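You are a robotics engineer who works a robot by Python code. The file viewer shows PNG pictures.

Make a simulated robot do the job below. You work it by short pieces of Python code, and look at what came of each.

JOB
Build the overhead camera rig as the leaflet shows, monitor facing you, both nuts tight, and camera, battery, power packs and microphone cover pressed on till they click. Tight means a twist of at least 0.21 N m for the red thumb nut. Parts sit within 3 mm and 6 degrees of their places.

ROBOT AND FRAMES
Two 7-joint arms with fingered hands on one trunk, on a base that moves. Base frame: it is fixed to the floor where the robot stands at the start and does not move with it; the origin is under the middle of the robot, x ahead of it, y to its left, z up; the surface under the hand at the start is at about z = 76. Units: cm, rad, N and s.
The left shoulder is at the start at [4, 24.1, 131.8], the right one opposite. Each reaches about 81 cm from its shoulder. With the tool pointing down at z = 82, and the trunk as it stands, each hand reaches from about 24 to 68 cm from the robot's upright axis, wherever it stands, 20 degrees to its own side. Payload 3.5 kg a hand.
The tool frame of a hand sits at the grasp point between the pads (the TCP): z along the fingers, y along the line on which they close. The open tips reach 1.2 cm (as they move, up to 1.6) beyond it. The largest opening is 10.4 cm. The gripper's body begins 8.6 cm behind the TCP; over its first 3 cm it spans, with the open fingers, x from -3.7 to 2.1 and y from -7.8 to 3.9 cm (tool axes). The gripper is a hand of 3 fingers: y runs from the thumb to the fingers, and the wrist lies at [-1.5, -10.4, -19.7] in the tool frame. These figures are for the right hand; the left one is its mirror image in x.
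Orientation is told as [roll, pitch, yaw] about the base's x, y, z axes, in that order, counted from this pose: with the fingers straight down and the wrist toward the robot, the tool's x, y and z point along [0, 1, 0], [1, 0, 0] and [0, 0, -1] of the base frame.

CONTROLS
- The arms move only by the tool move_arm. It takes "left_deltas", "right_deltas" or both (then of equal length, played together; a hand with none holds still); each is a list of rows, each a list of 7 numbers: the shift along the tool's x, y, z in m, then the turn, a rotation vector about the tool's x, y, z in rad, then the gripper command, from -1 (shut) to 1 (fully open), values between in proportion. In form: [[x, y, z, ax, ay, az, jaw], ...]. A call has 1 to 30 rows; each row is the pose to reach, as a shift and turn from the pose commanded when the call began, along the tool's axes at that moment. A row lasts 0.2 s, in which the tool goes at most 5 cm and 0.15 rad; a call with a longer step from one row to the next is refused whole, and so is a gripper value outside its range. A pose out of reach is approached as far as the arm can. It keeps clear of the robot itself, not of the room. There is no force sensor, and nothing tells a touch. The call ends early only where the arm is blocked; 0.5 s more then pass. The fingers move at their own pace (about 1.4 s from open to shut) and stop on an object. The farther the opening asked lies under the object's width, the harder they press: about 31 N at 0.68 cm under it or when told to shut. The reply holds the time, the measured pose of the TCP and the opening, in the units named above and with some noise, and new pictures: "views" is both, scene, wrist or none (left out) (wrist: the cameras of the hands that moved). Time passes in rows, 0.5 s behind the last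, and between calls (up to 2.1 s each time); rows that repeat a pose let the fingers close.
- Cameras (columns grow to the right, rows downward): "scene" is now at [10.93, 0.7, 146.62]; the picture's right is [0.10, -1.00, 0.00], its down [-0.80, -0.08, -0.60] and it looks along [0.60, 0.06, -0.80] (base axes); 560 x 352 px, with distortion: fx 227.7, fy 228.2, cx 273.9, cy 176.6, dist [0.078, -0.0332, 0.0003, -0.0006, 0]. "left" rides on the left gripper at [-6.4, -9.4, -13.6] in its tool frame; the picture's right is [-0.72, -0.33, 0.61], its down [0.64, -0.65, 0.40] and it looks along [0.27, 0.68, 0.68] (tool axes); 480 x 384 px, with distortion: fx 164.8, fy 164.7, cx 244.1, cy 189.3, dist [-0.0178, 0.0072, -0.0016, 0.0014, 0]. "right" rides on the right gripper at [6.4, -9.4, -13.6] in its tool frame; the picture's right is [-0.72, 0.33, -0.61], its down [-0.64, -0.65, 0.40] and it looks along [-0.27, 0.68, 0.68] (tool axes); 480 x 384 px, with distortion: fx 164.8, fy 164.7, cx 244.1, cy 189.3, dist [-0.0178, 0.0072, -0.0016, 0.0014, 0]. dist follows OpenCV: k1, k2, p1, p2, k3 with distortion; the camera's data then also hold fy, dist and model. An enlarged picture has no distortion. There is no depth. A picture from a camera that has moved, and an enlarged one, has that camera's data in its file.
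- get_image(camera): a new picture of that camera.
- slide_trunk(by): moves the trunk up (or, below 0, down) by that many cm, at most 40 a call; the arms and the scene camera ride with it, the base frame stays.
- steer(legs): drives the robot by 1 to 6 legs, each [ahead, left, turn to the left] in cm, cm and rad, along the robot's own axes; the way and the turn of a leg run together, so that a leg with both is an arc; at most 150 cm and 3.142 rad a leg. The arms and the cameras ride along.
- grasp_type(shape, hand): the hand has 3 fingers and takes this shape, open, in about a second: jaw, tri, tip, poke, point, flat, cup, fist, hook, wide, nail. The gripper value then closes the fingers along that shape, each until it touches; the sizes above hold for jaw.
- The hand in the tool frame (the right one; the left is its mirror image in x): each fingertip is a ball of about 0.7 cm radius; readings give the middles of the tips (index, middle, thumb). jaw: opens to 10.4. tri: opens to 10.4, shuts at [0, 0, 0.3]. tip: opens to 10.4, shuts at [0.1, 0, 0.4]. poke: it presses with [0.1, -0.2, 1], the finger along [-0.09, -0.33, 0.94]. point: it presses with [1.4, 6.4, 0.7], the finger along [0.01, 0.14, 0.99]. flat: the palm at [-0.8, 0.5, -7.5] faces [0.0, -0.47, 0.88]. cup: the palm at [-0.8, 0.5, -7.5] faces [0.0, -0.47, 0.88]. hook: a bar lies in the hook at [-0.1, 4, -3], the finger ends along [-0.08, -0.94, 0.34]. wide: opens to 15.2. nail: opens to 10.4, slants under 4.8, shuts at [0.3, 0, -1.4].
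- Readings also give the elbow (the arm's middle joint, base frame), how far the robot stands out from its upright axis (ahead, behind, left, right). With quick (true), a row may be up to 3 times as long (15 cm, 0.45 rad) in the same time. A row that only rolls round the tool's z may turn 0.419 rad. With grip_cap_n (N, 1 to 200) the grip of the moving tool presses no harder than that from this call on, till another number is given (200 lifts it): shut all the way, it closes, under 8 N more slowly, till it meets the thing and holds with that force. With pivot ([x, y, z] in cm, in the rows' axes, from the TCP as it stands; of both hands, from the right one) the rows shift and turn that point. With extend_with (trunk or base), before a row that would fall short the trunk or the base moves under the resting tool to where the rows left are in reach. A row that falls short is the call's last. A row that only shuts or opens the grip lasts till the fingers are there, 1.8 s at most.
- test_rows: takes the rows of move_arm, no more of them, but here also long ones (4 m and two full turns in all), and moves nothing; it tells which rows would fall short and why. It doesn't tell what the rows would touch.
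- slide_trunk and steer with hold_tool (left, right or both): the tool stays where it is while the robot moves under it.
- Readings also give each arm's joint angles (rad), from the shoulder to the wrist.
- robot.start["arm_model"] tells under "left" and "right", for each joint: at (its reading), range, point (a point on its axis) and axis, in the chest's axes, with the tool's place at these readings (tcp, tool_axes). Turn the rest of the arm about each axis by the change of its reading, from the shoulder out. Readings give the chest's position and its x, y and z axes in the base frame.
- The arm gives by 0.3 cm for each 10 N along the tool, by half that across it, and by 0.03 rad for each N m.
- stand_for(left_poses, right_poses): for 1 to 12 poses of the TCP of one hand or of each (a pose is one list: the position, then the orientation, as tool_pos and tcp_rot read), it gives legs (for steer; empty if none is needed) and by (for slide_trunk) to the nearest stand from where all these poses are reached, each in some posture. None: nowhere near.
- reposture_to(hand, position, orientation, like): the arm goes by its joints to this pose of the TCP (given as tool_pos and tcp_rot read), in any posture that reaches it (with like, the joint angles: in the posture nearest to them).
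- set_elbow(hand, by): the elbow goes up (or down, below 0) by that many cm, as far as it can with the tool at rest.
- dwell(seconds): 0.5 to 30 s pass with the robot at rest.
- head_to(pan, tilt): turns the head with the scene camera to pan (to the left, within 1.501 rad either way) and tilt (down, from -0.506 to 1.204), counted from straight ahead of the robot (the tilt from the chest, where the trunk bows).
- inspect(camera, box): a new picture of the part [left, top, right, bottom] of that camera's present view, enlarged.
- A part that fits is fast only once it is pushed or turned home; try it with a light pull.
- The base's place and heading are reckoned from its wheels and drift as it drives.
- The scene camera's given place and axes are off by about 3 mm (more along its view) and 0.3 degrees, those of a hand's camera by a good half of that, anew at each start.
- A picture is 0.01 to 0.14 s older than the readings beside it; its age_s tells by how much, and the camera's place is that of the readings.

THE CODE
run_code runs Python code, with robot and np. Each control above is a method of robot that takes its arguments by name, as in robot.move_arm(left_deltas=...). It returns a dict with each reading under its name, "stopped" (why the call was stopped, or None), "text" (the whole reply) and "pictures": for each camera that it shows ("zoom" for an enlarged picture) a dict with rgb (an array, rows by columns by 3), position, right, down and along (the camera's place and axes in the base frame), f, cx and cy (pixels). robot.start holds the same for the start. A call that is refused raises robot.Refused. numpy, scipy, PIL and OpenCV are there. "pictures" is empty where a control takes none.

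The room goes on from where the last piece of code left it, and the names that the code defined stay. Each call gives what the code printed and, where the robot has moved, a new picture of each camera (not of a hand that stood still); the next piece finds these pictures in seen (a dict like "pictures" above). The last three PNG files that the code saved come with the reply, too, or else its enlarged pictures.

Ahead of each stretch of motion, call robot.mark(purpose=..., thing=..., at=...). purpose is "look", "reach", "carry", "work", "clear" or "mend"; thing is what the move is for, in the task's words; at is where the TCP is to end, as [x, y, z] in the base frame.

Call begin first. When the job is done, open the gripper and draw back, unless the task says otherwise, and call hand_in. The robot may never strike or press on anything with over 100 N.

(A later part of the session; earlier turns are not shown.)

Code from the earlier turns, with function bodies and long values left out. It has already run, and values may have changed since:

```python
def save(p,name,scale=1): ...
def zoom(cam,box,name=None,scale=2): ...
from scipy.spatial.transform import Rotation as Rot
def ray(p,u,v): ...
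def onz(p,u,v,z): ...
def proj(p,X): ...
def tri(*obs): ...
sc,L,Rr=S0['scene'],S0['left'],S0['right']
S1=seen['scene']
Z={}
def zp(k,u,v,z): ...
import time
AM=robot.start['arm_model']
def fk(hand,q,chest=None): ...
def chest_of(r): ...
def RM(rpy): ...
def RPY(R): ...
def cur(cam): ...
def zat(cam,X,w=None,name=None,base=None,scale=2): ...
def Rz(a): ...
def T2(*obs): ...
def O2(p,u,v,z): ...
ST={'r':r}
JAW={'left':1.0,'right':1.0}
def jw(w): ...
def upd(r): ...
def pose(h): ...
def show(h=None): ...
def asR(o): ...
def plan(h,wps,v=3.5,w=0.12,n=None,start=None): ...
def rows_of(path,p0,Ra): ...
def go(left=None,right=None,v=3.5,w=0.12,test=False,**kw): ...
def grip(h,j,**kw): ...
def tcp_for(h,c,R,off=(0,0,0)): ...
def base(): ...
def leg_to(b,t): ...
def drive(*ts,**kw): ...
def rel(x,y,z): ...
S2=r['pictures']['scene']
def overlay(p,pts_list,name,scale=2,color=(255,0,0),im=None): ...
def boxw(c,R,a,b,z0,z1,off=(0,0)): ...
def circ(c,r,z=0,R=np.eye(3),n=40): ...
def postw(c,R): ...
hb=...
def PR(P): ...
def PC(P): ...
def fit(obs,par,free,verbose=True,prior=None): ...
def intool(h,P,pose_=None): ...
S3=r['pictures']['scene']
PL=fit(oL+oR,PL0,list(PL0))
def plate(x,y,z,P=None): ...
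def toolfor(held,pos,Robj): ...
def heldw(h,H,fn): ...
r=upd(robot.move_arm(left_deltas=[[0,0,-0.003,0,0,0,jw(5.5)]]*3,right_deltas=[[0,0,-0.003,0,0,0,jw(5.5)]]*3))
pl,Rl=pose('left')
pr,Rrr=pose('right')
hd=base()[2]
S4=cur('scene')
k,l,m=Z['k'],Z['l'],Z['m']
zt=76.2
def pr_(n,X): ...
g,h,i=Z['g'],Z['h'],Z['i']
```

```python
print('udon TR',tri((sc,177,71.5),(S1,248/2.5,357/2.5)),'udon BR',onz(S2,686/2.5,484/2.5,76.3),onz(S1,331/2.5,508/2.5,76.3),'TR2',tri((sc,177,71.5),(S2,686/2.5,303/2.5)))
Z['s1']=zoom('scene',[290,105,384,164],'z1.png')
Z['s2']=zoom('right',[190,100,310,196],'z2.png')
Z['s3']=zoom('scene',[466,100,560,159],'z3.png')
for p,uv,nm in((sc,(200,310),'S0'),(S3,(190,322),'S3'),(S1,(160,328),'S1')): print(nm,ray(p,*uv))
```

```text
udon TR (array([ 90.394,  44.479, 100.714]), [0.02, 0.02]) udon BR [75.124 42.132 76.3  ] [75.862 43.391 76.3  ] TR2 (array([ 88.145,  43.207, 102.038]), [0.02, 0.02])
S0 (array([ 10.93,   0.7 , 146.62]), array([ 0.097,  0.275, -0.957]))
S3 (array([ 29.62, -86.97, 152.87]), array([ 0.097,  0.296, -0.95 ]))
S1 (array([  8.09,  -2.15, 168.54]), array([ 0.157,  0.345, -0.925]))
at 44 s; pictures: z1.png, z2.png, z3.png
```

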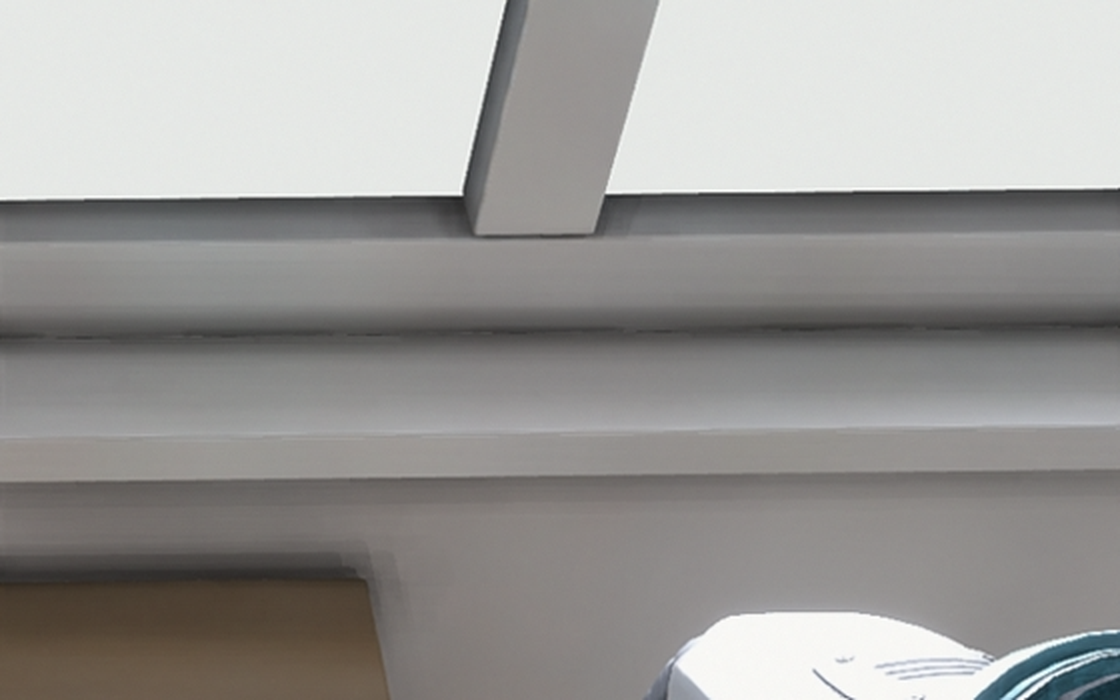

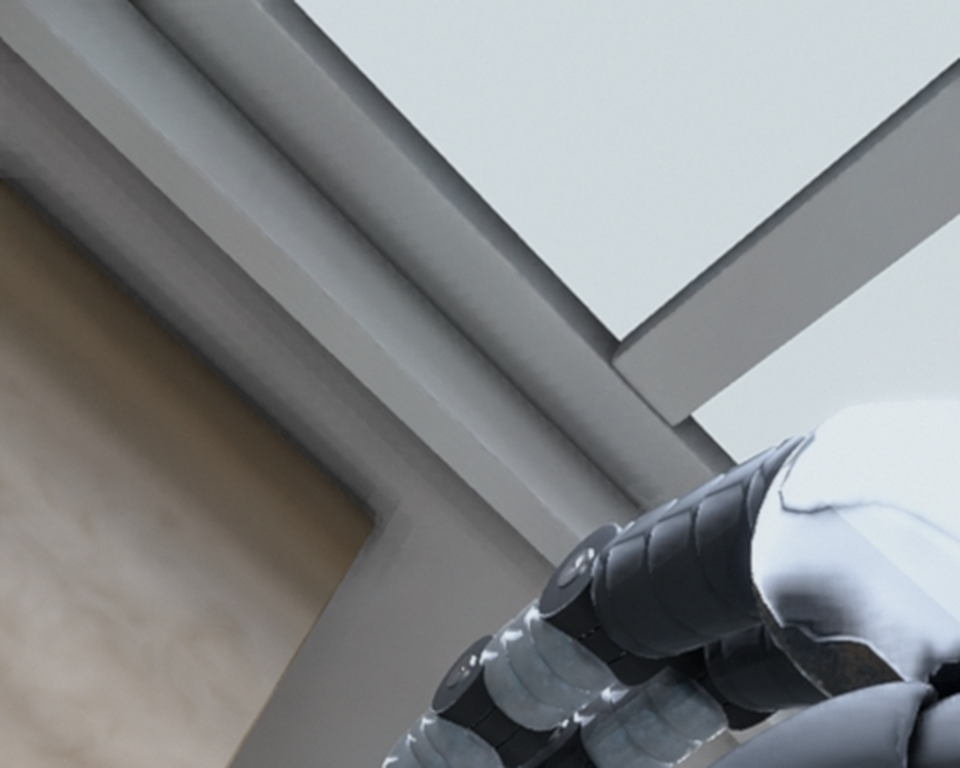

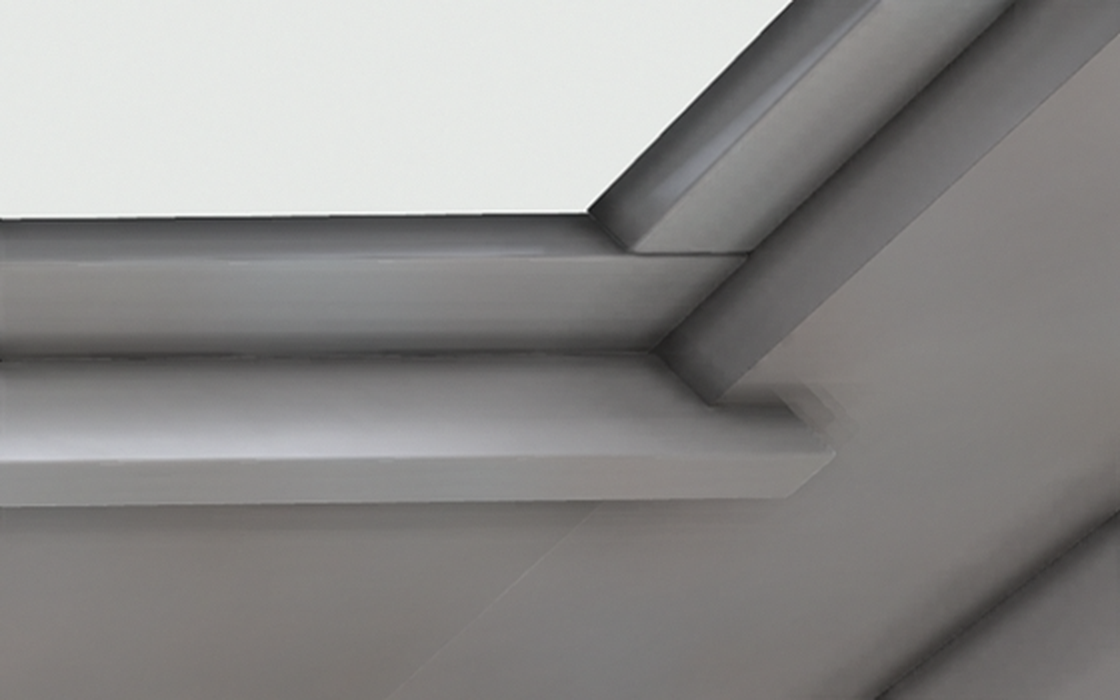

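```python
TY=0.067
def toT(X): return Rz(-TY)@np.array(X,float)
def lineT(o1,o2):
    A=[];b=[]
    for p,u,v in(o1,o2):
        o,d=ray(p,u/2,v/2); o=toT(o); d=toT(d); n=np.array([-d[2],d[0]]); A.append(n); b.append(n@o[[0,2]])
    return np.linalg.solve(A,b)
a,b_=Z['s1'],Z['s2']
print('sill top edge',lineT((a,370,435),(b_,440,402)),'sill bottom',lineT((a,370,479),(b_,400,420)),'frame',lineT((a,370,333),(b_,470,340)),'table back',lineT((a,300,579),(b_,300,450)))
print('mullion',toT(T2((a,476,236),(b_,610,360))[0]))
for n,X in dict(front=[46.7,-63.4,76],lTR=[69.4,-29.4,102.6],lTL=[67.4,11.8,102.2],lBL=[51.3,10.3,76.5],udTR=[89,43.5,101.5],udBR=[75.1,42.1,76.3],plate=PC(PL),arm2=[88,1.6,78],arm1=[84.5,33.3,78],b180=[77.3,23.3,92],b150=[79.8,-8.6,90],cam=[82.5,10.6,80],batt=[91,10.5,80],up2=[86.3,-13.9,83],fl300a=[83.3,-19,76],fl300b=[88.4,-28,76],nut2=[94,-25.7,77],nut1=[77.5,33.2,77],lamp2=[90.3,-34,78],lamp1=[94.5,-51.4,78],pack1=[78.5,-26,77],pack2=[78.5,-0.6,77],mon=[78.8,-32.8,82],cover=[71.3,-35.8,78],up1=[49,-31,80],lens=[53,-46.8,78],mic=[57,57,80],beamL=[80.2,-44.5,77],beamR=[89.5,-80.4,77]).items(): print(n,toT(X).round(1))
```

```text
sill top edge [94.938 86.115] sill bottom [95.166 83.738] frame [100.523  85.971] table back [95.98  77.732]
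mullion [ 100.409 -113.529   90.507]
front [ 42.4 -66.4  76. ]
lTR [ 67.3 -34.  102.6]
lTL [ 68.    7.3 102.2]
lBL [51.9  6.8 76.5]
udTR [ 91.7  37.4 101.5]
udBR [77.8 37.  76.3]
plate [ 61.7 -87.4  77.2]
arm2 [87.9 -4.3 78. ]
arm1 [86.5 27.6 78. ]
b180 [78.7 18.1 92. ]
b150 [ 79.  -13.9  90. ]
cam [83.   5.1 80. ]
batt [91.5  4.4 80. ]
up2 [ 85.2 -19.6  83. ]
fl300a [ 81.8 -24.5  76. ]
fl300b [ 86.3 -33.9  76. ]
nut2 [ 92.1 -31.9  77. ]
nut1 [79.5 27.9 77. ]
lamp2 [ 87.8 -40.   78. ]
lamp1 [ 90.8 -57.6  78. ]
pack1 [ 76.6 -31.2  77. ]
pack2 [78.3 -5.9 77. ]
mon [ 76.4 -38.   82. ]
cover [ 68.7 -40.5  78. ]
up1 [ 46.8 -34.2  80. ]
lens [ 49.7 -50.2  78. ]
mic [60.7 53.1 80. ]
beamL [ 77.  -49.8  77. ]
beamR [ 83.9 -86.2  77. ]
at 44 s; pictures: none, as the robot has not moved
```

```python
print(ST['r']['chest axes'],ST['r']['chest position'],base())
robot.mark(purpose='look',thing='gap between trunk and table',at=rel(40,-14,106).tolist())
go(right=[(rel(40,-14,106),hd+1.5)],w=0.135)
R5=cur('right'); save(R5,'z1.png',2.5); show('right')
```

```text
[[0.9983, 0.0496, -0.0307], [-0.0496, 0.9988, 0.0001], [0.0306, 0.0014, 0.9995]] [20.68, -87.38, 137.89] [ 19.63  -87.62    0.046]
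right at [60.17, -99.62, 105.87] [0.002, -0.006, 1.545] w 5.5 err [-0.06  0.15 -0.13]
right [60.17, -99.62, 105.87] [0.002, -0.006, 1.545] w 5.5 q [0.593, 0.625, -0.597, 1.855, 1.312, -1.452, -0.74] el [40.45, -127.14, 117.78]
t 47.2 base [19.62, -87.62, 0.046] chest [20.68, -87.38, 137.89] out [48.7, 24.0, 37.4, 48.0]
at 47 s; pictures: scene, right, z1.png
```

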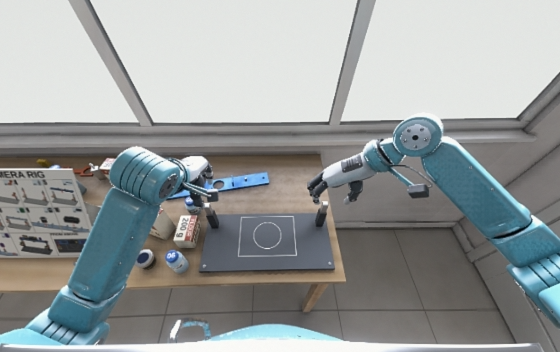

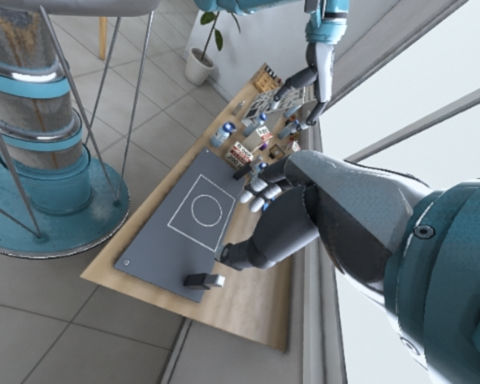

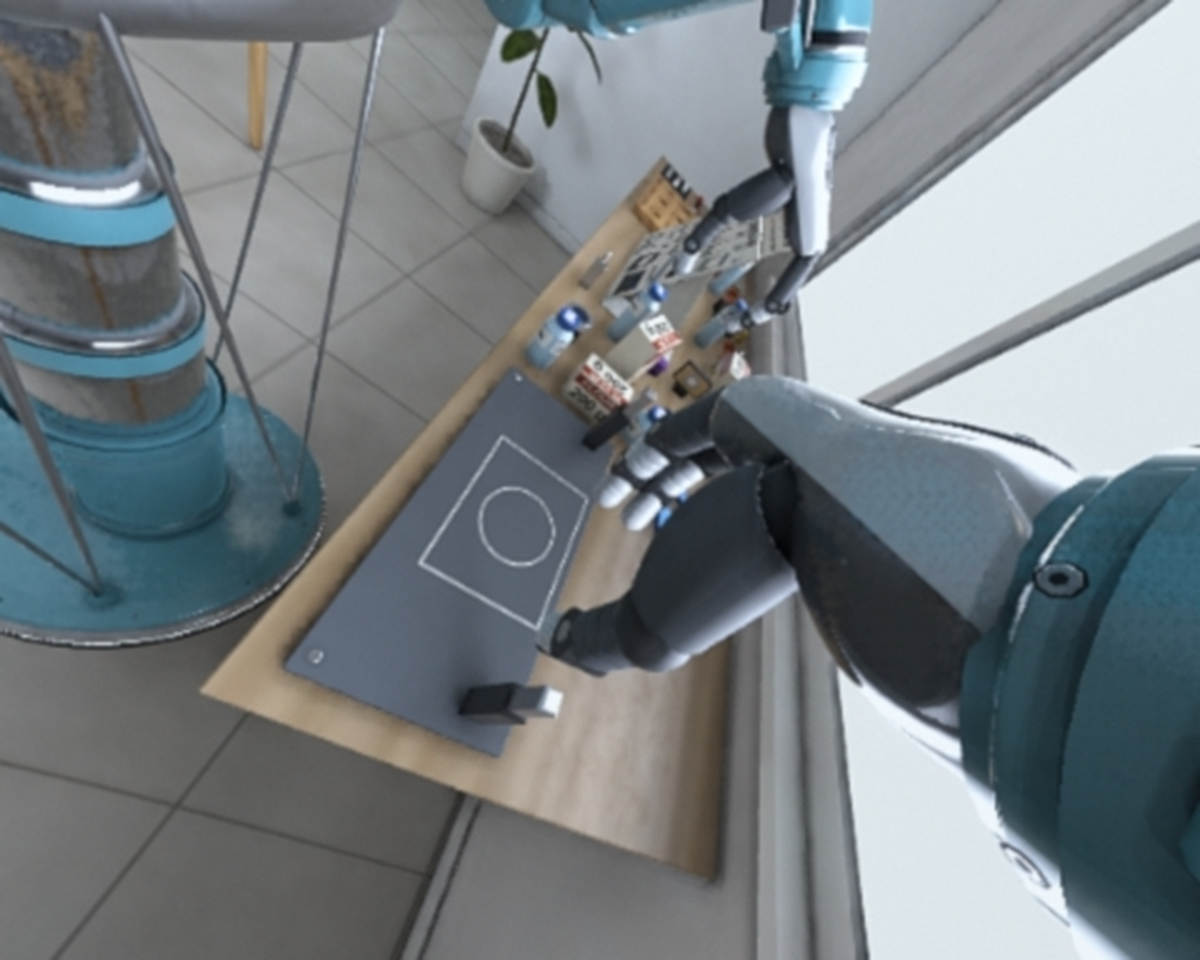

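```python
b=base()
def bloc(X): return Rz(-b[2])@(np.array(X)-[b[0],b[1],0])
for z in(10,15,20,25,30):
    print(z,[ (np.hypot(*bloc(onz(R5,u/2.5,v/2.5,z))[:2]).round(1)) for u,v in((325,500),(290,570),(200,630),(60,642))],'anchors',[bloc(onz(R5,u/2.5,v/2.5,z)).round(1) for u,v in((293,507),(100,597))])
# min radius of rays tangent to things
def minrad(u,v):
    o,d=ray(R5,u/2.5,v/2.5); o=bloc(o); d=Rz(-b[2])@d; t=-(o[:2]@d[:2])/(d[:2]@d[:2]); X=o+t*d; return np.hypot(*X[:2]).round(1),X.round(1)
for n,uv in dict(col=(140,140),collar=(175,190),col2=(180,270),ring=(400,10),strutL1=(380,30),strutL2=(350,195),strutL3=(320,370),base=(228,480)).items(): print(n,minrad(*uv))
for z in(76,90,100,105): print(z,[bloc(onz(R5,u/2.5,v/2.5,z)).round(1) for u,v in((105,20),(150,140),(200,265),(250,395),(380,30),(350,195),(300,42))])
zoom('right',[0,0,170,136],'z1.png');
```

```text
10 [np.float64(25.8), np.float64(22.2), np.float64(22.1), np.float64(22.3)] anchors [array([13.6, 14.1, 10. ]), array([  2.8, -14.7,  10. ])]
15 [np.float64(25.0), np.float64(22.6), np.float64(23.0), np.float64(22.7)] anchors [array([14.5, 12.4, 15. ]), array([  4.2, -15.1,  15. ])]
20 [np.float64(24.2), np.float64(23.1), np.float64(23.8), np.float64(23.1)] anchors [array([15.3, 10.7, 20. ]), array([  5.6, -15.5,  20. ])]
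25 [np.float64(23.6), np.float64(23.6), np.float64(24.6), np.float64(23.5)] anchors [array([16.2,  9. , 25. ]), array([  7. , -15.8,  25. ])]
30 [np.float64(23.2), np.float64(24.2), np.float64(25.4), np.float64(24.1)] anchors [array([17.1,  7.3, 30. ]), array([  8.3, -16.2,  30. ])]
col (np.float64(5.3), array([ 3.5,  3.9, 89. ]))
collar (np.float64(6.7), array([ 4.6,  4.8, 85.9]))
col2 (np.float64(6.3), array([ 4.4,  4.6, 77.3]))
ring (np.float64(17.7), array([ 15.4,   8.6, 106.8]))
strutL1 (np.float64(16.9), array([ 14.6,   8.6, 105.1]))
strutL2 (np.float64(17.2), array([14.9,  8.6, 93.9]))
strutL3 (np.float64(17.9), array([15.7,  8.6, 70.8]))
base (np.float64(8.9), array([ 6.5,  6. , 29.2]))
76 [array([-21.8,  25.8,  76. ]), array([-9. , 16.2, 76. ]), array([ 3.7,  7.2, 76. ]), array([15.8, -1.4, 76. ]), array([-22.8,  72.5,  76. ]), array([ 2.2, 30.6, 76. ]), array([-20.2,  50.2,  76. ])]
90 [array([-4.1, 10.1, 90. ]), array([ 4.6,  3.6, 90. ]), array([13.1, -2.5, 90. ]), array([21.3, -8.3, 90. ]), array([-4.8, 41.8, 90. ]), array([12.1, 13.4, 90. ]), array([-3. , 26.7, 90. ])]
100 [array([  8.5,  -1. , 100. ]), array([ 14.2,  -5.4, 100. ]), array([ 19.9,  -9.4, 100. ]), array([ 25.3, -13.2, 100. ]), array([  8. ,  19.8, 100. ]), array([ 19.2,   1.1, 100. ]), array([  9.2,   9.9, 100. ])]
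105 [array([ 14.8,  -6.6, 105. ]), array([ 19. ,  -9.8, 105. ]), array([ 23.3, -12.8, 105. ]), array([ 27.3, -15.7, 105. ]), array([ 14.4,   8.9, 105. ]), array([ 22.7,  -5.1, 105. ]), array([ 15.3,   1.5, 105. ])]
at 47 s; pictures: z1.png
```

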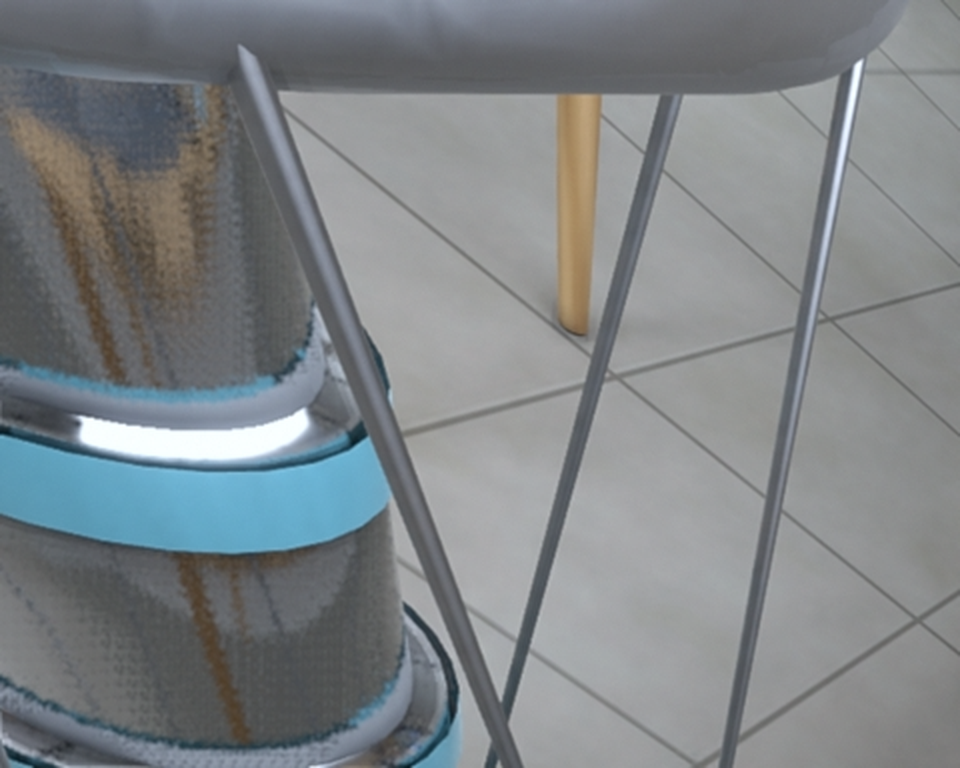

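```python
print('other furniture leg',onz(R5,258/2.5,150/2.5,0),'plant',onz(R5,490/2.5,205/2.5,0))
def chest_model(bx,by,th,zc):
    pit=(0.011*(166.3-zc))**3; R=Rz(th)@Rot.from_rotvec([0,pit,0]).as_matrix()
    return np.array([bx,by,0])+Rz(th)@np.array([33*np.sin(pit),0,zc]),R
_AX={h:[np.array(a)/np.linalg.norm(a) for a in AM[h]['axis']] for h in AM}
def _rot(a,t):
    K=np.array([[0,-a[2],a[1]],[a[2],0,-a[0]],[-a[1],a[0],0]]); return np.eye(3)+np.sin(t)*K+(1-np.cos(t))*K@K
def fk(hand,q,chest):
    m=AM[hand]; t,R=chest[0].copy(),chest[1].copy(); pts=[]; axs=[]
    for i in range(7):
        p=np.array(m['point'][i]); a=_AX[hand][i]; pts.append(R@p+t); axs.append(R@a)
        Ri=_rot(a,q[i]-m['at'][i]); t=R@(p-Ri@p)+t; R=R@Ri
    return R@np.array(m['tcp'])+t,R@np.array(m['tool_axes']).T,np.array(pts),np.array(axs)
LIM=np.array(AM['right']['range'])
def ik(hand,p,R,chest,q0,fix=None,it=60):
    q=np.array(q0,float)
    if fix: q[fix[0]]=fix[1]
    for _ in range(it):
        t,Rt,pts,axs=fk(hand,q,chest)
        e=np.r_[p-t,20*Rot.from_matrix(R@Rt.T).as_rotvec()]
        if np.linalg.norm(e)<0.02: return q
        J=np.r_[np.cross(axs,t-pts).T,20*axs.T]
        if fix: J[:,fix[0]]=0
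        dq=J.T@np.linalg.solve(J@J.T+2*np.eye(6),e); dq*=min(1,0.4/np.abs(dq).max())
        q=np.clip(q+dq,LIM[:,0]+0.02,LIM[:,1]-0.02)
    return None
def hand_spheres(h,w):
    s=[];seg=lambda a,b,r1,r2,n:[(*(np.array(a)+(np.array(b)-np.array(a))*t),r1+(r2-r1)*t) for t in np.linspace(0,1,n)]
    for x in(0.6,-1.1):
        s+=seg((x,w/2+.7,0.3),(x,2.4+w*.33,-3),.8,1.0,4)+seg((x,2.4+w*.33,-3),(x,3.2,-7),1.0,1.2,3)
    s+=seg((0,-w/2-.7,0.2),(0.3,-3.2-w*.2,-3.5),.85,1.3,4)+seg((0.3,-3.2-w*.2,-3.5),(0,-4,-8.5),1.4,2.3,3)
    s+=[(-0.5,1.8,-8.2,2.4),(-0.7,-1.5,-10.5,3.0),(-1.3,-5.5,-14,3.9),(-1.5,-7.5,-16.3,3.9)]
    s+=[(6.6,-10.0,-14.2,2.1)]+seg((5,-9.5,-15),(1.5,-8.5,-16),1.0,1.3,2)
    s=np.array(s)
    if h=='left': s[:,0]*=-1
    return s
def robot_spheres(h,q,chest,w):
    t,R,pts,axs=fk(h,q,chest); s=hand_spheres(h,w); C=[*(t+s[:,:3]@R.T)]; r=[*s[:,3]]; nm=['hand']*len(r); nm[-3]='cam'
    for k in(-2.2,0,2.2): C.append(pts[5]+k*axs[5]); r.append(4.2); nm.append('wrist')
    for a in np.linspace(0.15,1,6): C.append(pts[5]+(pts[4]-pts[5])*a); r.append(4.4); nm.append('fore')
    C.append((pts[3]+pts[4])/2); r.append(5); nm.append('elbow'); C.append(pts[3]); r.append(5.8); nm.append('elbow')
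    for a in np.linspace(0.2,1,5): C.append(pts[3]+(pts[1]-pts[3])*a); r.append(5.5); nm.append('upper')
    return np.array(C),np.array(r),nm
def sd_box(C,c,R,hs):
    d=np.abs((C-np.array(c))@R)-np.array(hs); return np.linalg.norm(np.maximum(d,0),axis=1)+np.minimum(d.max(1),0)
def sd_cyl(C,x,y,r,z1):
    d=np.c_[np.hypot(C[:,0]-x,C[:,1]-y)-r,C[:,2]-z1]; return np.linalg.norm(np.maximum(d,0),axis=1)+np.minimum(d.max(1),0)
def slab(x0,z0,x1,z1,y0,y1,t=0.4):
    a=np.arctan2(x1-x0,z1-z0); return ('box',[(x0+x1)/2,(y0+y1)/2,(z0+z1)/2],_rot(np.array([0,1.,0]),a),[t,abs(y1-y0)/2,np.hypot(x1-x0,z1-z0)/2])
def bx_(x,y,yaw,hx,hy,z1,z0=76): return ('box',[x,y,(z0+z1)/2],Rz(yaw),[hx,hy,(z1-z0)/2])
OBS=dict(leaflet=slab(52,76.5,67.7,102.6,-34.3,7.5),support=slab(71,76.5,61,92,-26,-1),udon=slab(77,76.5,92,102,37,79),
 sill=bx_(100,-70,0,5.1,125,86.2,83.6),wall=bx_(108,0,0,9.5,300,86,0),window=bx_(110,0,0,9.6,300,250,86),
 b180=('cyl',78.5,18,2.1,92.2),b150=('cyl',79,-13.9,2.1,90.2),b135=('cyl',57.7,-40.7,2.1,89),b60=('cyl',68.2,-59.8,2.1,85),b90=('cyl',48.6,-60.6,2.1,86),
 fl300=bx_(84.3,-29,-0.1,2.8,4.3,87),fl400=bx_(62.5,-49.5,-0.45,2.8,4.3,89),fl200=bx_(58.5,-60,0,4.4,2.8,84),
 cam=bx_(83,5.1,0.3,2.8,5.6,80),batt=bx_(91.5,4.4,0,.7,1.7,80),up2=bx_(85.2,-19.6,0.3,1.2,1.2,85.5),mon=bx_(76.4,-38,0,3.6,1,82.2),
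 pack1=('cyl',76.6,-31.2,1.4,79),pack2=('cyl',78.3,-5.9,1.4,79),lamp2=('cyl',87.8,-40,2.2,80),lamp1=('cyl',90.8,-57.6,2.2,80),cover=('cyl',68.7,-40.5,1.5,79.5),
 postL=bx_(61.7,-68.9,0,1.2,1.2,91.3),postR=bx_(61.7,-105.9,0,1.2,1.2,91.3))
def clear(C,r,nm,skip=()):
    out=[]
    for k,o in OBS.items():
        if k in skip: continue
        d=(sd_box(C,*o[1:]) if o[0]=='box' else sd_cyl(C,*o[1:]))-r; i=int(np.argmin(d)); out.append((round(float(d[i]),1),k,nm[i]))
    return sorted(out)
def tilt(yaw,ty=0,tx=0):
    """tool turned by yaw, then about its own closing axis (ty) and its x axis (tx)"""
    return RM([0,0,yaw])@_rot(np.array([0,1.,0]),ty)@_rot(np.array([1.,0,0]),tx)
def postures(h,p,R,chest,w,skip=(),js=None):
    res=[]; seeds=[[0.8,0.5,-0.4,1.2,0,-0.8,0.5],[1.0,1.2,-1.2,1.2,1.2,-1,-0.5]]
    for j3 in (js if js is not None else np.arange(-2.2,0.9,0.3)):
        for s in seeds:
            q=ik(h,np.array(p,float),R,chest,s,fix=(2,j3),it=30)
            if q is not None:
                res.append((clear(*robot_spheres(h,q,chest,w),skip)[:3],q)); seeds=[q]+seeds[-2:]; break
    return res
t0=time.time()
for th in(0.5,0.9,1.3):
  for zc in(130,138):
    for sy in(-5,10,20):
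        by=sy+24*np.cos(th); ch=chest_model(22.5,by,th,zc)
        rs=postures('right',[87.9,-4.3,78],tilt(0),ch,5,skip=('pack2','cam','batt'))
        print(th,zc,sy,[(round(q[2],1),c[0]) for c,q in rs][::3], round(rs[0][1][3],2) if rs else None)
print(time.time()-t0)
```

```text
other furniture leg [-59.683  19.332   0.   ] plant [-14.689 100.603   0.   ]
0.5 130 -5 [(np.float64(-2.2), (2.0, 'leaflet', 'fore')), (np.float64(-1.3), (-0.8, 'leaflet', 'fore')), (np.float64(-0.4), (-4.8, 'leaflet', 'fore')), (np.float64(0.5), (-4.6, 'leaflet', 'fore'))] 1.19
0.5 130 10 [(np.float64(-2.2), (1.1, 'leaflet', 'fore')), (np.float64(-1.3), (-0.8, 'leaflet', 'fore')), (np.float64(-0.4), (-3.2, 'leaflet', 'fore')), (np.float64(0.5), (-4.2, 'leaflet', 'fore'))] 0.95
0.5 130 20 [(np.float64(-1.9), (-0.7, 'leaflet', 'fore')), (np.float64(-1.0), (-1.9, 'leaflet', 'fore')), (np.float64(-0.1), (-3.3, 'leaflet', 'fore')), (np.float64(0.8), (-3.8, 'leaflet', 'fore'))] 0.3
0.5 138 -5 [(np.float64(-2.2), (1.1, 'leaflet', 'fore')), (np.float64(-1.3), (-0.6, 'leaflet', 'fore')), (np.float64(-0.4), (-2.6, 'leaflet', 'fore')), (np.float64(0.5), (-3.2, 'leaflet', 'fore'))] 0.56
0.5 138 10 [] None
0.5 138 20 [] None
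0.9 130 -5 [(np.float64(-2.2), (2.3, 'sill', 'hand')), (np.float64(-1.3), (2.3, 'sill', 'hand')), (np.float64(-0.4), (1.5, 'leaflet', 'fore')), (np.float64(0.5), (-4.5, 'leaflet', 'fore'))] 1.48
0.9 130 10 [(np.float64(-2.2), (2.3, 'sill', 'hand')), (np.float64(-1.3), (2.3, 'sill', 'hand')), (np.float64(-0.4), (2.3, 'sill', 'hand')), (np.float64(0.5), (-3.4, 'leaflet', 'fore'))] 1.26
0.9 130 20 [(np.float64(-2.2), (2.3, 'sill', 'hand')), (np.float64(-1.3), (2.3, 'sill', 'hand')), (np.float64(-0.4), (1.4, 'leaflet', 'fore')), (np.float64(0.5), (-2.5, 'leaflet', 'fore'))] 0.9
0.9 138 -5 [(np.float64(-2.2), (2.3, 'sill', 'hand')), (np.float64(-1.3), (2.3, 'sill', 'hand')), (np.float64(-0.4), (-0.0, 'leaflet', 'fore')), (np.float64(0.5), (-3.6, 'leaflet', 'fore'))] 1.06
0.9 138 10 [(np.float64(-2.2), (2.3, 'sill', 'hand')), (np.float64(-1.3), (2.3, 'sill', 'hand')), (np.float64(-0.4), (0.3, 'leaflet', 'fore')), (np.float64(0.5), (-2.8, 'leaflet', 'fore'))] 0.78
0.9 138 20 [] None
1.3 130 -5 [(np.float64(-1.9), (2.3, 'sill', 'hand')), (np.float64(-1.0), (2.3, 'sill', 'hand')), (np.float64(-0.1), (2.3, 'sill', 'hand')), (np.float64(0.8), (-4.3, 'leaflet', 'fore'))] 1.59
1.3 130 10 [(np.float64(-2.2), (2.3, 'sill', 'hand')), (np.float64(-1.3), (2.3, 'sill', 'hand')), (np.float64(0.5), (0.1, 'leaflet', 'fore'))] 1.37
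1.3 130 20 [(np.float64(-2.2), (2.3, 'sill', 'hand')), (np.float64(-1.3), (2.3, 'sill', 'hand')), (np.float64(0.8), (-2.1, 'leaflet', 'fore'))] 1.02
1.3 138 -5 [(np.float64(-1.6), (2.3, 'sill', 'hand')), (np.float64(-0.7), (2.3, 'sill', 'hand')), (np.float64(0.2), (0.2, 'leaflet', 'fore'))] 1.22
1.3 138 10 [(np.float64(-2.2), (2.3, 'sill', 'hand')), (np.float64(-1.3), (2.3, 'sill', 'hand')), (np.float64(-0.4), (2.3, 'sill', 'hand')), (np.float64(0.5), (-0.9, 'leaflet', 'fore'))] 0.96
1.3 138 20 [] None
1.0936479568481445
at 47 s; pictures: none, as the robot has not moved
```

```python
def fmt(rs): return [(round(float(q[2]),1),c[0]) for c,q in rs]
for th in(-0.3,-0.5,-0.7):
  for zc in(133,):
    for ty in(-0.25,0,0.25):
        by=34-24*np.cos(th); ch=chest_model(22,by,th,zc)
        rs=postures('left',[86.5,27.6,78],tilt(0,ty),ch,5,js=[-1.2,-0.4])
        print(th,round(by),zc,ty,fmt(rs), rs[0][1].round(2) if rs else None, rs[0][0] if rs else None)
for th in(0.9,1.1):
  for by in(10,20):
    rs=postures('right',[87.9,-4.3,78],tilt(0),chest_model(22,by,th,133),5,js=[-1.6,-1.2,-0.8,-0.4,0],skip=('sill',)); print(th,by,fmt(rs),rs[0][1].round(2))
h,i=Z['h'],Z['i']
# lamp arm: origin under the socket's middle, local +x from socket toward ring
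oa=[(h,'-s,-s,hs',126,311),(h,'-s,s,hs',128,264),(h,'s,s,hs',200,264),(h,'s,-s,hs',203,311),(h,'-s,-s,0',127,353),(h,'s,-s,0',200,353),(h,'-c,c,hs',141,275),(h,'c,c,hs',188,275),(h,'c,-c,hs',189,310),
(i,'-s,-s,hs',333,213),(i,'-s,s,hs',378,176),(i,'s,s,hs',439,231),(i,'s,-s,hs',394,270),(i,'-s,-s,0',312,246),(i,'s,-s,0',377,302),(i,'-c,c,hs',383,192),(i,'c,c,hs',420,227),(i,'c,-c,hs',395,250),(i,'-c,-c,hs',357,216),
(h,'L-e,-e,t',330,363),(h,'L-e,e,t',320,266),(h,'L-e,-e,0',331,375),(i,'L-e,-e,t',478,402),(i,'L-e,e,t',542,329),(i,'L-e,-e,0',472,412)]
A0=dict(x=84.5,y=33,z=76.2,yaw=-1.49,s=1.35,hs=2.4,c=.85,L=8,e=2.3,t=.8)
for c in(h,i): fit([o for o in oa if o[0] is c],A0,['x','y','yaw','s','hs','c','L','e','t'])
```

```text
-0.3 11 133 -0.25 [(-1.2, (2.0, 'udon', 'hand')), (-0.4, (2.0, 'udon', 'hand'))] [ 0.78  0.56 -1.2   0.69  0.97 -0.29  0.69] [(2.0, 'udon', 'hand'), (2.9, 'b180', 'cam'), (3.7, 'sill', 'hand')]
-0.3 11 133 0 [(-1.2, (-0.6, 'b180', 'cam')), (-0.4, (-0.6, 'b180', 'cam'))] [ 0.8   0.5  -1.2   0.75  0.46 -0.54  1.03] [(-0.6, 'b180', 'cam'), (3.7, 'sill', 'hand'), (5.2, 'udon', 'hand')]
-0.3 11 133 0.25 [(-1.2, (-2.2, 'b180', 'cam')), (-0.4, (-2.2, 'b180', 'cam'))] [ 0.83  0.37 -1.2   0.66  0.24 -0.74  1.04] [(-2.2, 'b180', 'cam'), (3.7, 'sill', 'hand'), (7.0, 'wall', 'hand')]
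-0.5 13 133 -0.25 [(-1.2, (2.0, 'udon', 'hand')), (-0.4, (2.0, 'udon', 'hand'))] [ 0.61  0.85 -1.2   1.02  0.46 -0.32  1.41] [(2.0, 'udon', 'hand'), (3.0, 'b180', 'cam'), (3.7, 'sill', 'hand')]
-0.5 13 133 0 [(-1.2, (-0.6, 'b180', 'cam')), (-0.4, (-0.6, 'b180', 'cam'))] [ 0.66  0.8  -1.2   1.07  0.34 -0.63  1.36] [(-0.6, 'b180', 'cam'), (3.7, 'sill', 'hand'), (5.1, 'udon', 'hand')]
-0.5 13 133 0.25 [(-1.2, (-2.2, 'b180', 'cam')), (-0.4, (-2.2, 'b180', 'cam'))] [ 0.7   0.68 -1.2   1.01  0.24 -0.89  1.27] [(-2.2, 'b180', 'cam'), (3.7, 'sill', 'hand'), (7.0, 'wall', 'hand')]
-0.7 16 133 -0.25 [(-1.2, (2.0, 'udon', 'hand')), (-0.4, (2.0, 'udon', 'hand'))] [ 0.44  1.07 -1.2   1.21  0.07 -0.37  2.02] [(2.0, 'udon', 'hand'), (3.0, 'b180', 'cam'), (3.7, 'sill', 'hand')]
-0.7 16 133 0 [(-1.2, (-0.6, 'b180', 'cam')), (-0.4, (-0.6, 'b180', 'cam'))] [ 0.51  1.01 -1.2   1.26  0.25 -0.68  1.69] [(-0.6, 'b180', 'cam'), (3.7, 'sill', 'hand'), (5.1, 'udon', 'hand')]
-0.7 16 133 0.25 [(-1.2, (-2.2, 'b180', 'cam')), (-0.4, (-2.2, 'b180', 'cam'))] [ 0.57  0.9  -1.2   1.22  0.26 -0.96  1.49] [(-2.2, 'b180', 'cam'), (3.7, 'sill', 'hand'), (7.0, 'wall', 'hand')]
0.9 10 [(-1.6, (2.2, 'cam', 'hand')), (-1.2, (2.2, 'cam', 'hand')), (-0.8, (2.1, 'leaflet', 'fore')), (-0.4, (0.5, 'leaflet', 'fore')), (0.0, (-2.7, 'leaflet', 'fore'))] [ 0.55  1.27 -1.6   1.32  0.07 -0.55  2.29]
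0.9 20 [(-1.6, (2.2, 'cam', 'hand')), (-1.2, (2.2, 'cam', 'hand')), (-0.8, (2.2, 'cam', 'hand')), (-0.4, (1.3, 'leaflet', 'fore')), (0.0, (-0.7, 'leaflet', 'fore'))] [ 0.37  1.34 -1.6   1.21 -0.35 -0.38  2.77]
1.1 10 [(-1.6, (2.2, 'cam', 'hand')), (-1.2, (2.2, 'cam', 'hand')), (-0.8, (2.2, 'cam', 'hand')), (-0.4, (2.2, 'cam', 'hand')), (0.0, (1.4, 'leaflet', 'fore'))] [ 0.28  1.39 -1.6   1.37 -0.19 -0.56  2.81]
1.1 20 [(-0.4, (2.2, 'cam', 'hand')), (0.0, (1.8, 'leaflet', 'fore'))] [-0.81  1.24 -0.4   1.2  -0.58 -0.35  2.88]
{'x': 83.507, 'y': 33.149, 'z': 76.2, 'yaw': -1.503, 's': 1.298, 'hs': 2.136, 'c': 0.828, 'L': 8.405, 'e': 2.292, 't': 0.76} sd {'x': 0.026, 'y': 0.01, 'yaw': 0.004, 's': 0.01, 'hs': 0.037, 'c': 0.014, 'L': 0.032, 'e': 0.024, 't': 0.05} 
 res cm [[0.2, 0.22], [0.02, -0.08], [-0.07, -0.05], [-0.02, 0.24], [0.02, -0.03], [-0.11, -0.01], [0.02, -0.12], [-0.06, -0.1], [-0.0, -0.1], [0.06, 0.0], [0.02, 0.01], [-0.08, 0.02]]
{'x': 83.645, 'y': 32.922, 'z': 76.2, 'yaw': -1.512, 's': 1.345, 'hs': 1.869, 'c': 0.81, 'L': 8.463, 'e': 2.312, 't': 0.688} sd {'x': 0.027, 'y': 0.01, 'yaw': 0.004, 's': 0.01, 'hs': 0.032, 'c': 0.012, 'L': 0.034, 'e': 0.027, 't': 0.047} 
 res cm [[0.05, 0.01], [-0.01, -0.05], [0.01, -0.02], [0.16, 0.02], [-0.01, -0.05], [-0.07, -0.06], [-0.04, 0.05], [-0.02, 0.01], [-0.02, 0.04], [-0.03, 0.03], [0.05, 0.02], [-0.02, 0.01], [-0.06, 0.0]]
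at 47 s; pictures: none, as the robot has not moved
```

```python
TF=dict(yaw=0.067,t=np.zeros(3))
def W(X): return Rz(TF['yaw'])@np.array(X,float)+TF['t']
def toT(X): return Rz(-TF['yaw'])@(np.array(X,float)-TF['t'])
def WR(R): return Rz(TF['yaw'])@asR(R)
def standW(x,y,th): p=W([x,y,0]); return (p[0],p[1],th+TF['yaw'])
def chestT():
    c,R=chest_of(ST['r']); return toT(c),Rz(-TF['yaw'])@R
def now_clear(h,skip=(),n=4):
    r=ST['r']; print(h,'clear',clear(*robot_spheres(h,np.array(r[h+'_joint angles']),chestT(),r[h+'_width']),skip)[:n],'q',r[h+'_joint angles'])
def sim(h,wps,skip=(),q0=None,chest=None,start=None,w=None,v=3.5):
    """follow the planned path with least joint change; wps in base frame"""
    path=plan(h,wps,v=v,start=start); q=np.array(q0 if q0 is not None else ST['r'][h+'_joint angles'],float); ch=chest or chestT(); worst={}
    for p,R,j in path:
        q2=ik(h,toT(p),Rz(-TF['yaw'])@R,ch,q)
        if q2 is None: print('no ik at',toT(p).round(1),q.round(2)); break
        q=q2
        for d,k,nm in clear(*robot_spheres(h,q,ch,w or (j+1)*5.2),skip)[:4]:
            if d<worst.get((k,nm),(99,))[0]: worst[(k,nm)]=(d,toT(p).round(0).tolist())
    print('sim',h,'end q',q.round(2),sorted([(v[0],*k,v[1]) for k,v in worst.items()])[:4]); return q
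robot.mark(purpose='reach',thing='first lamp arm',at=W([86.5,27.6,78]).tolist())
go(left=[(rel(44,17,109),hd)],right=[(rel(44,-17,109),hd)],w=0.135)
r=drive(standW(21,12,-0.5))
r=upd(robot.head_to(pan=0.6,tilt=0.85))
S5=r['pictures']['scene']; save(S5,'z1.png',2.5)
```

```text
left at [62.52, -68.55, 109.08] [-0.001, 0.003, 0.051] w 5.42 err [-0.27  0.06  0.08]
right at [64.43, -102.53, 109.18] [-0.002, 0.0, 0.041] w 5.5 err [0.07 0.05 0.18]
left [67.36, 7.69, 109.14] [0.001, 0.002, -0.457] w 5.42 q [0.37, 0.234, -0.374, 2.176, 0.099, -1.806, 0.454] el [47.95, 31.8, 110.77]
right [52.56, -23.11, 109.19] [-0.002, -0.001, -0.466] w 5.5 q [0.478, 0.463, -0.545, 2.176, 0.274, -1.751, 0.705] el [20.15, -27.98, 113.78]
t 55.9 base [20.93, 11.97, -0.459] chest [21.8, 11.47, 137.97] out [50.7, 24.0, 36.3, 43.4]
at 57 s; pictures: scene, right, left, z1.png
```

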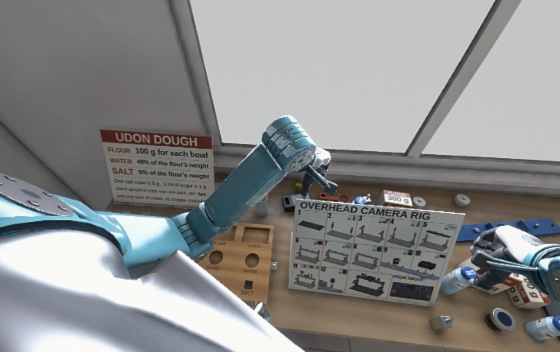

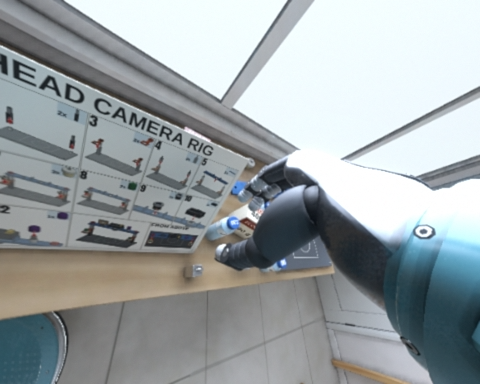

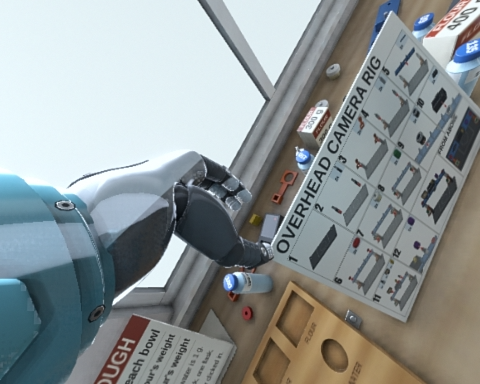

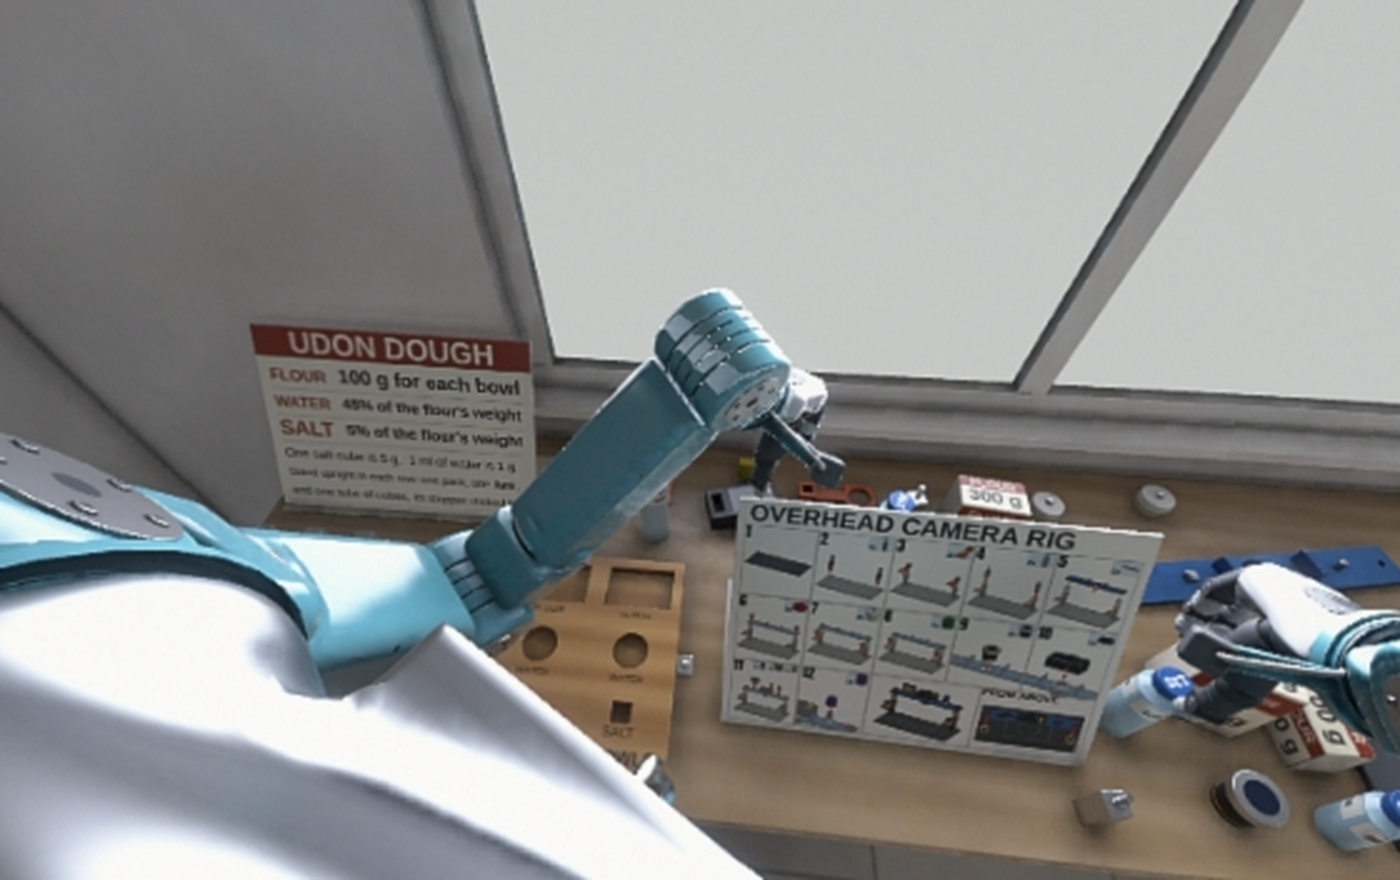

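```python
show()
Z['p']=zoom('left',[205,255,295,327],'z1.png')
Z['q']=zoom('left',[240,140,340,220],'z2.png')
Z['r']=zoom('scene',[272,172,382,240],'z3.png')
L5=cur('left'); R5=cur('right')
```

```text
left [67.42, 7.76, 108.99] [-0.001, 0.002, -0.457] w 5.42 q [0.37, 0.234, -0.374, 2.176, 0.099, -1.806, 0.454] el [48.06, 32.09, 110.93]
right [52.45, -23.01, 109.17] [-0.002, -0.001, -0.466] w 5.5 q [0.478, 0.463, -0.545, 2.176, 0.274, -1.751, 0.705] el [20.15, -27.98, 113.78]
t 57.2 base [20.93, 12.0, -0.459] chest [21.77, 11.4, 137.87] out [50.7, 24.0, 36.3, 43.3]
at 57 s; pictures: z1.png, z2.png, z3.png
```

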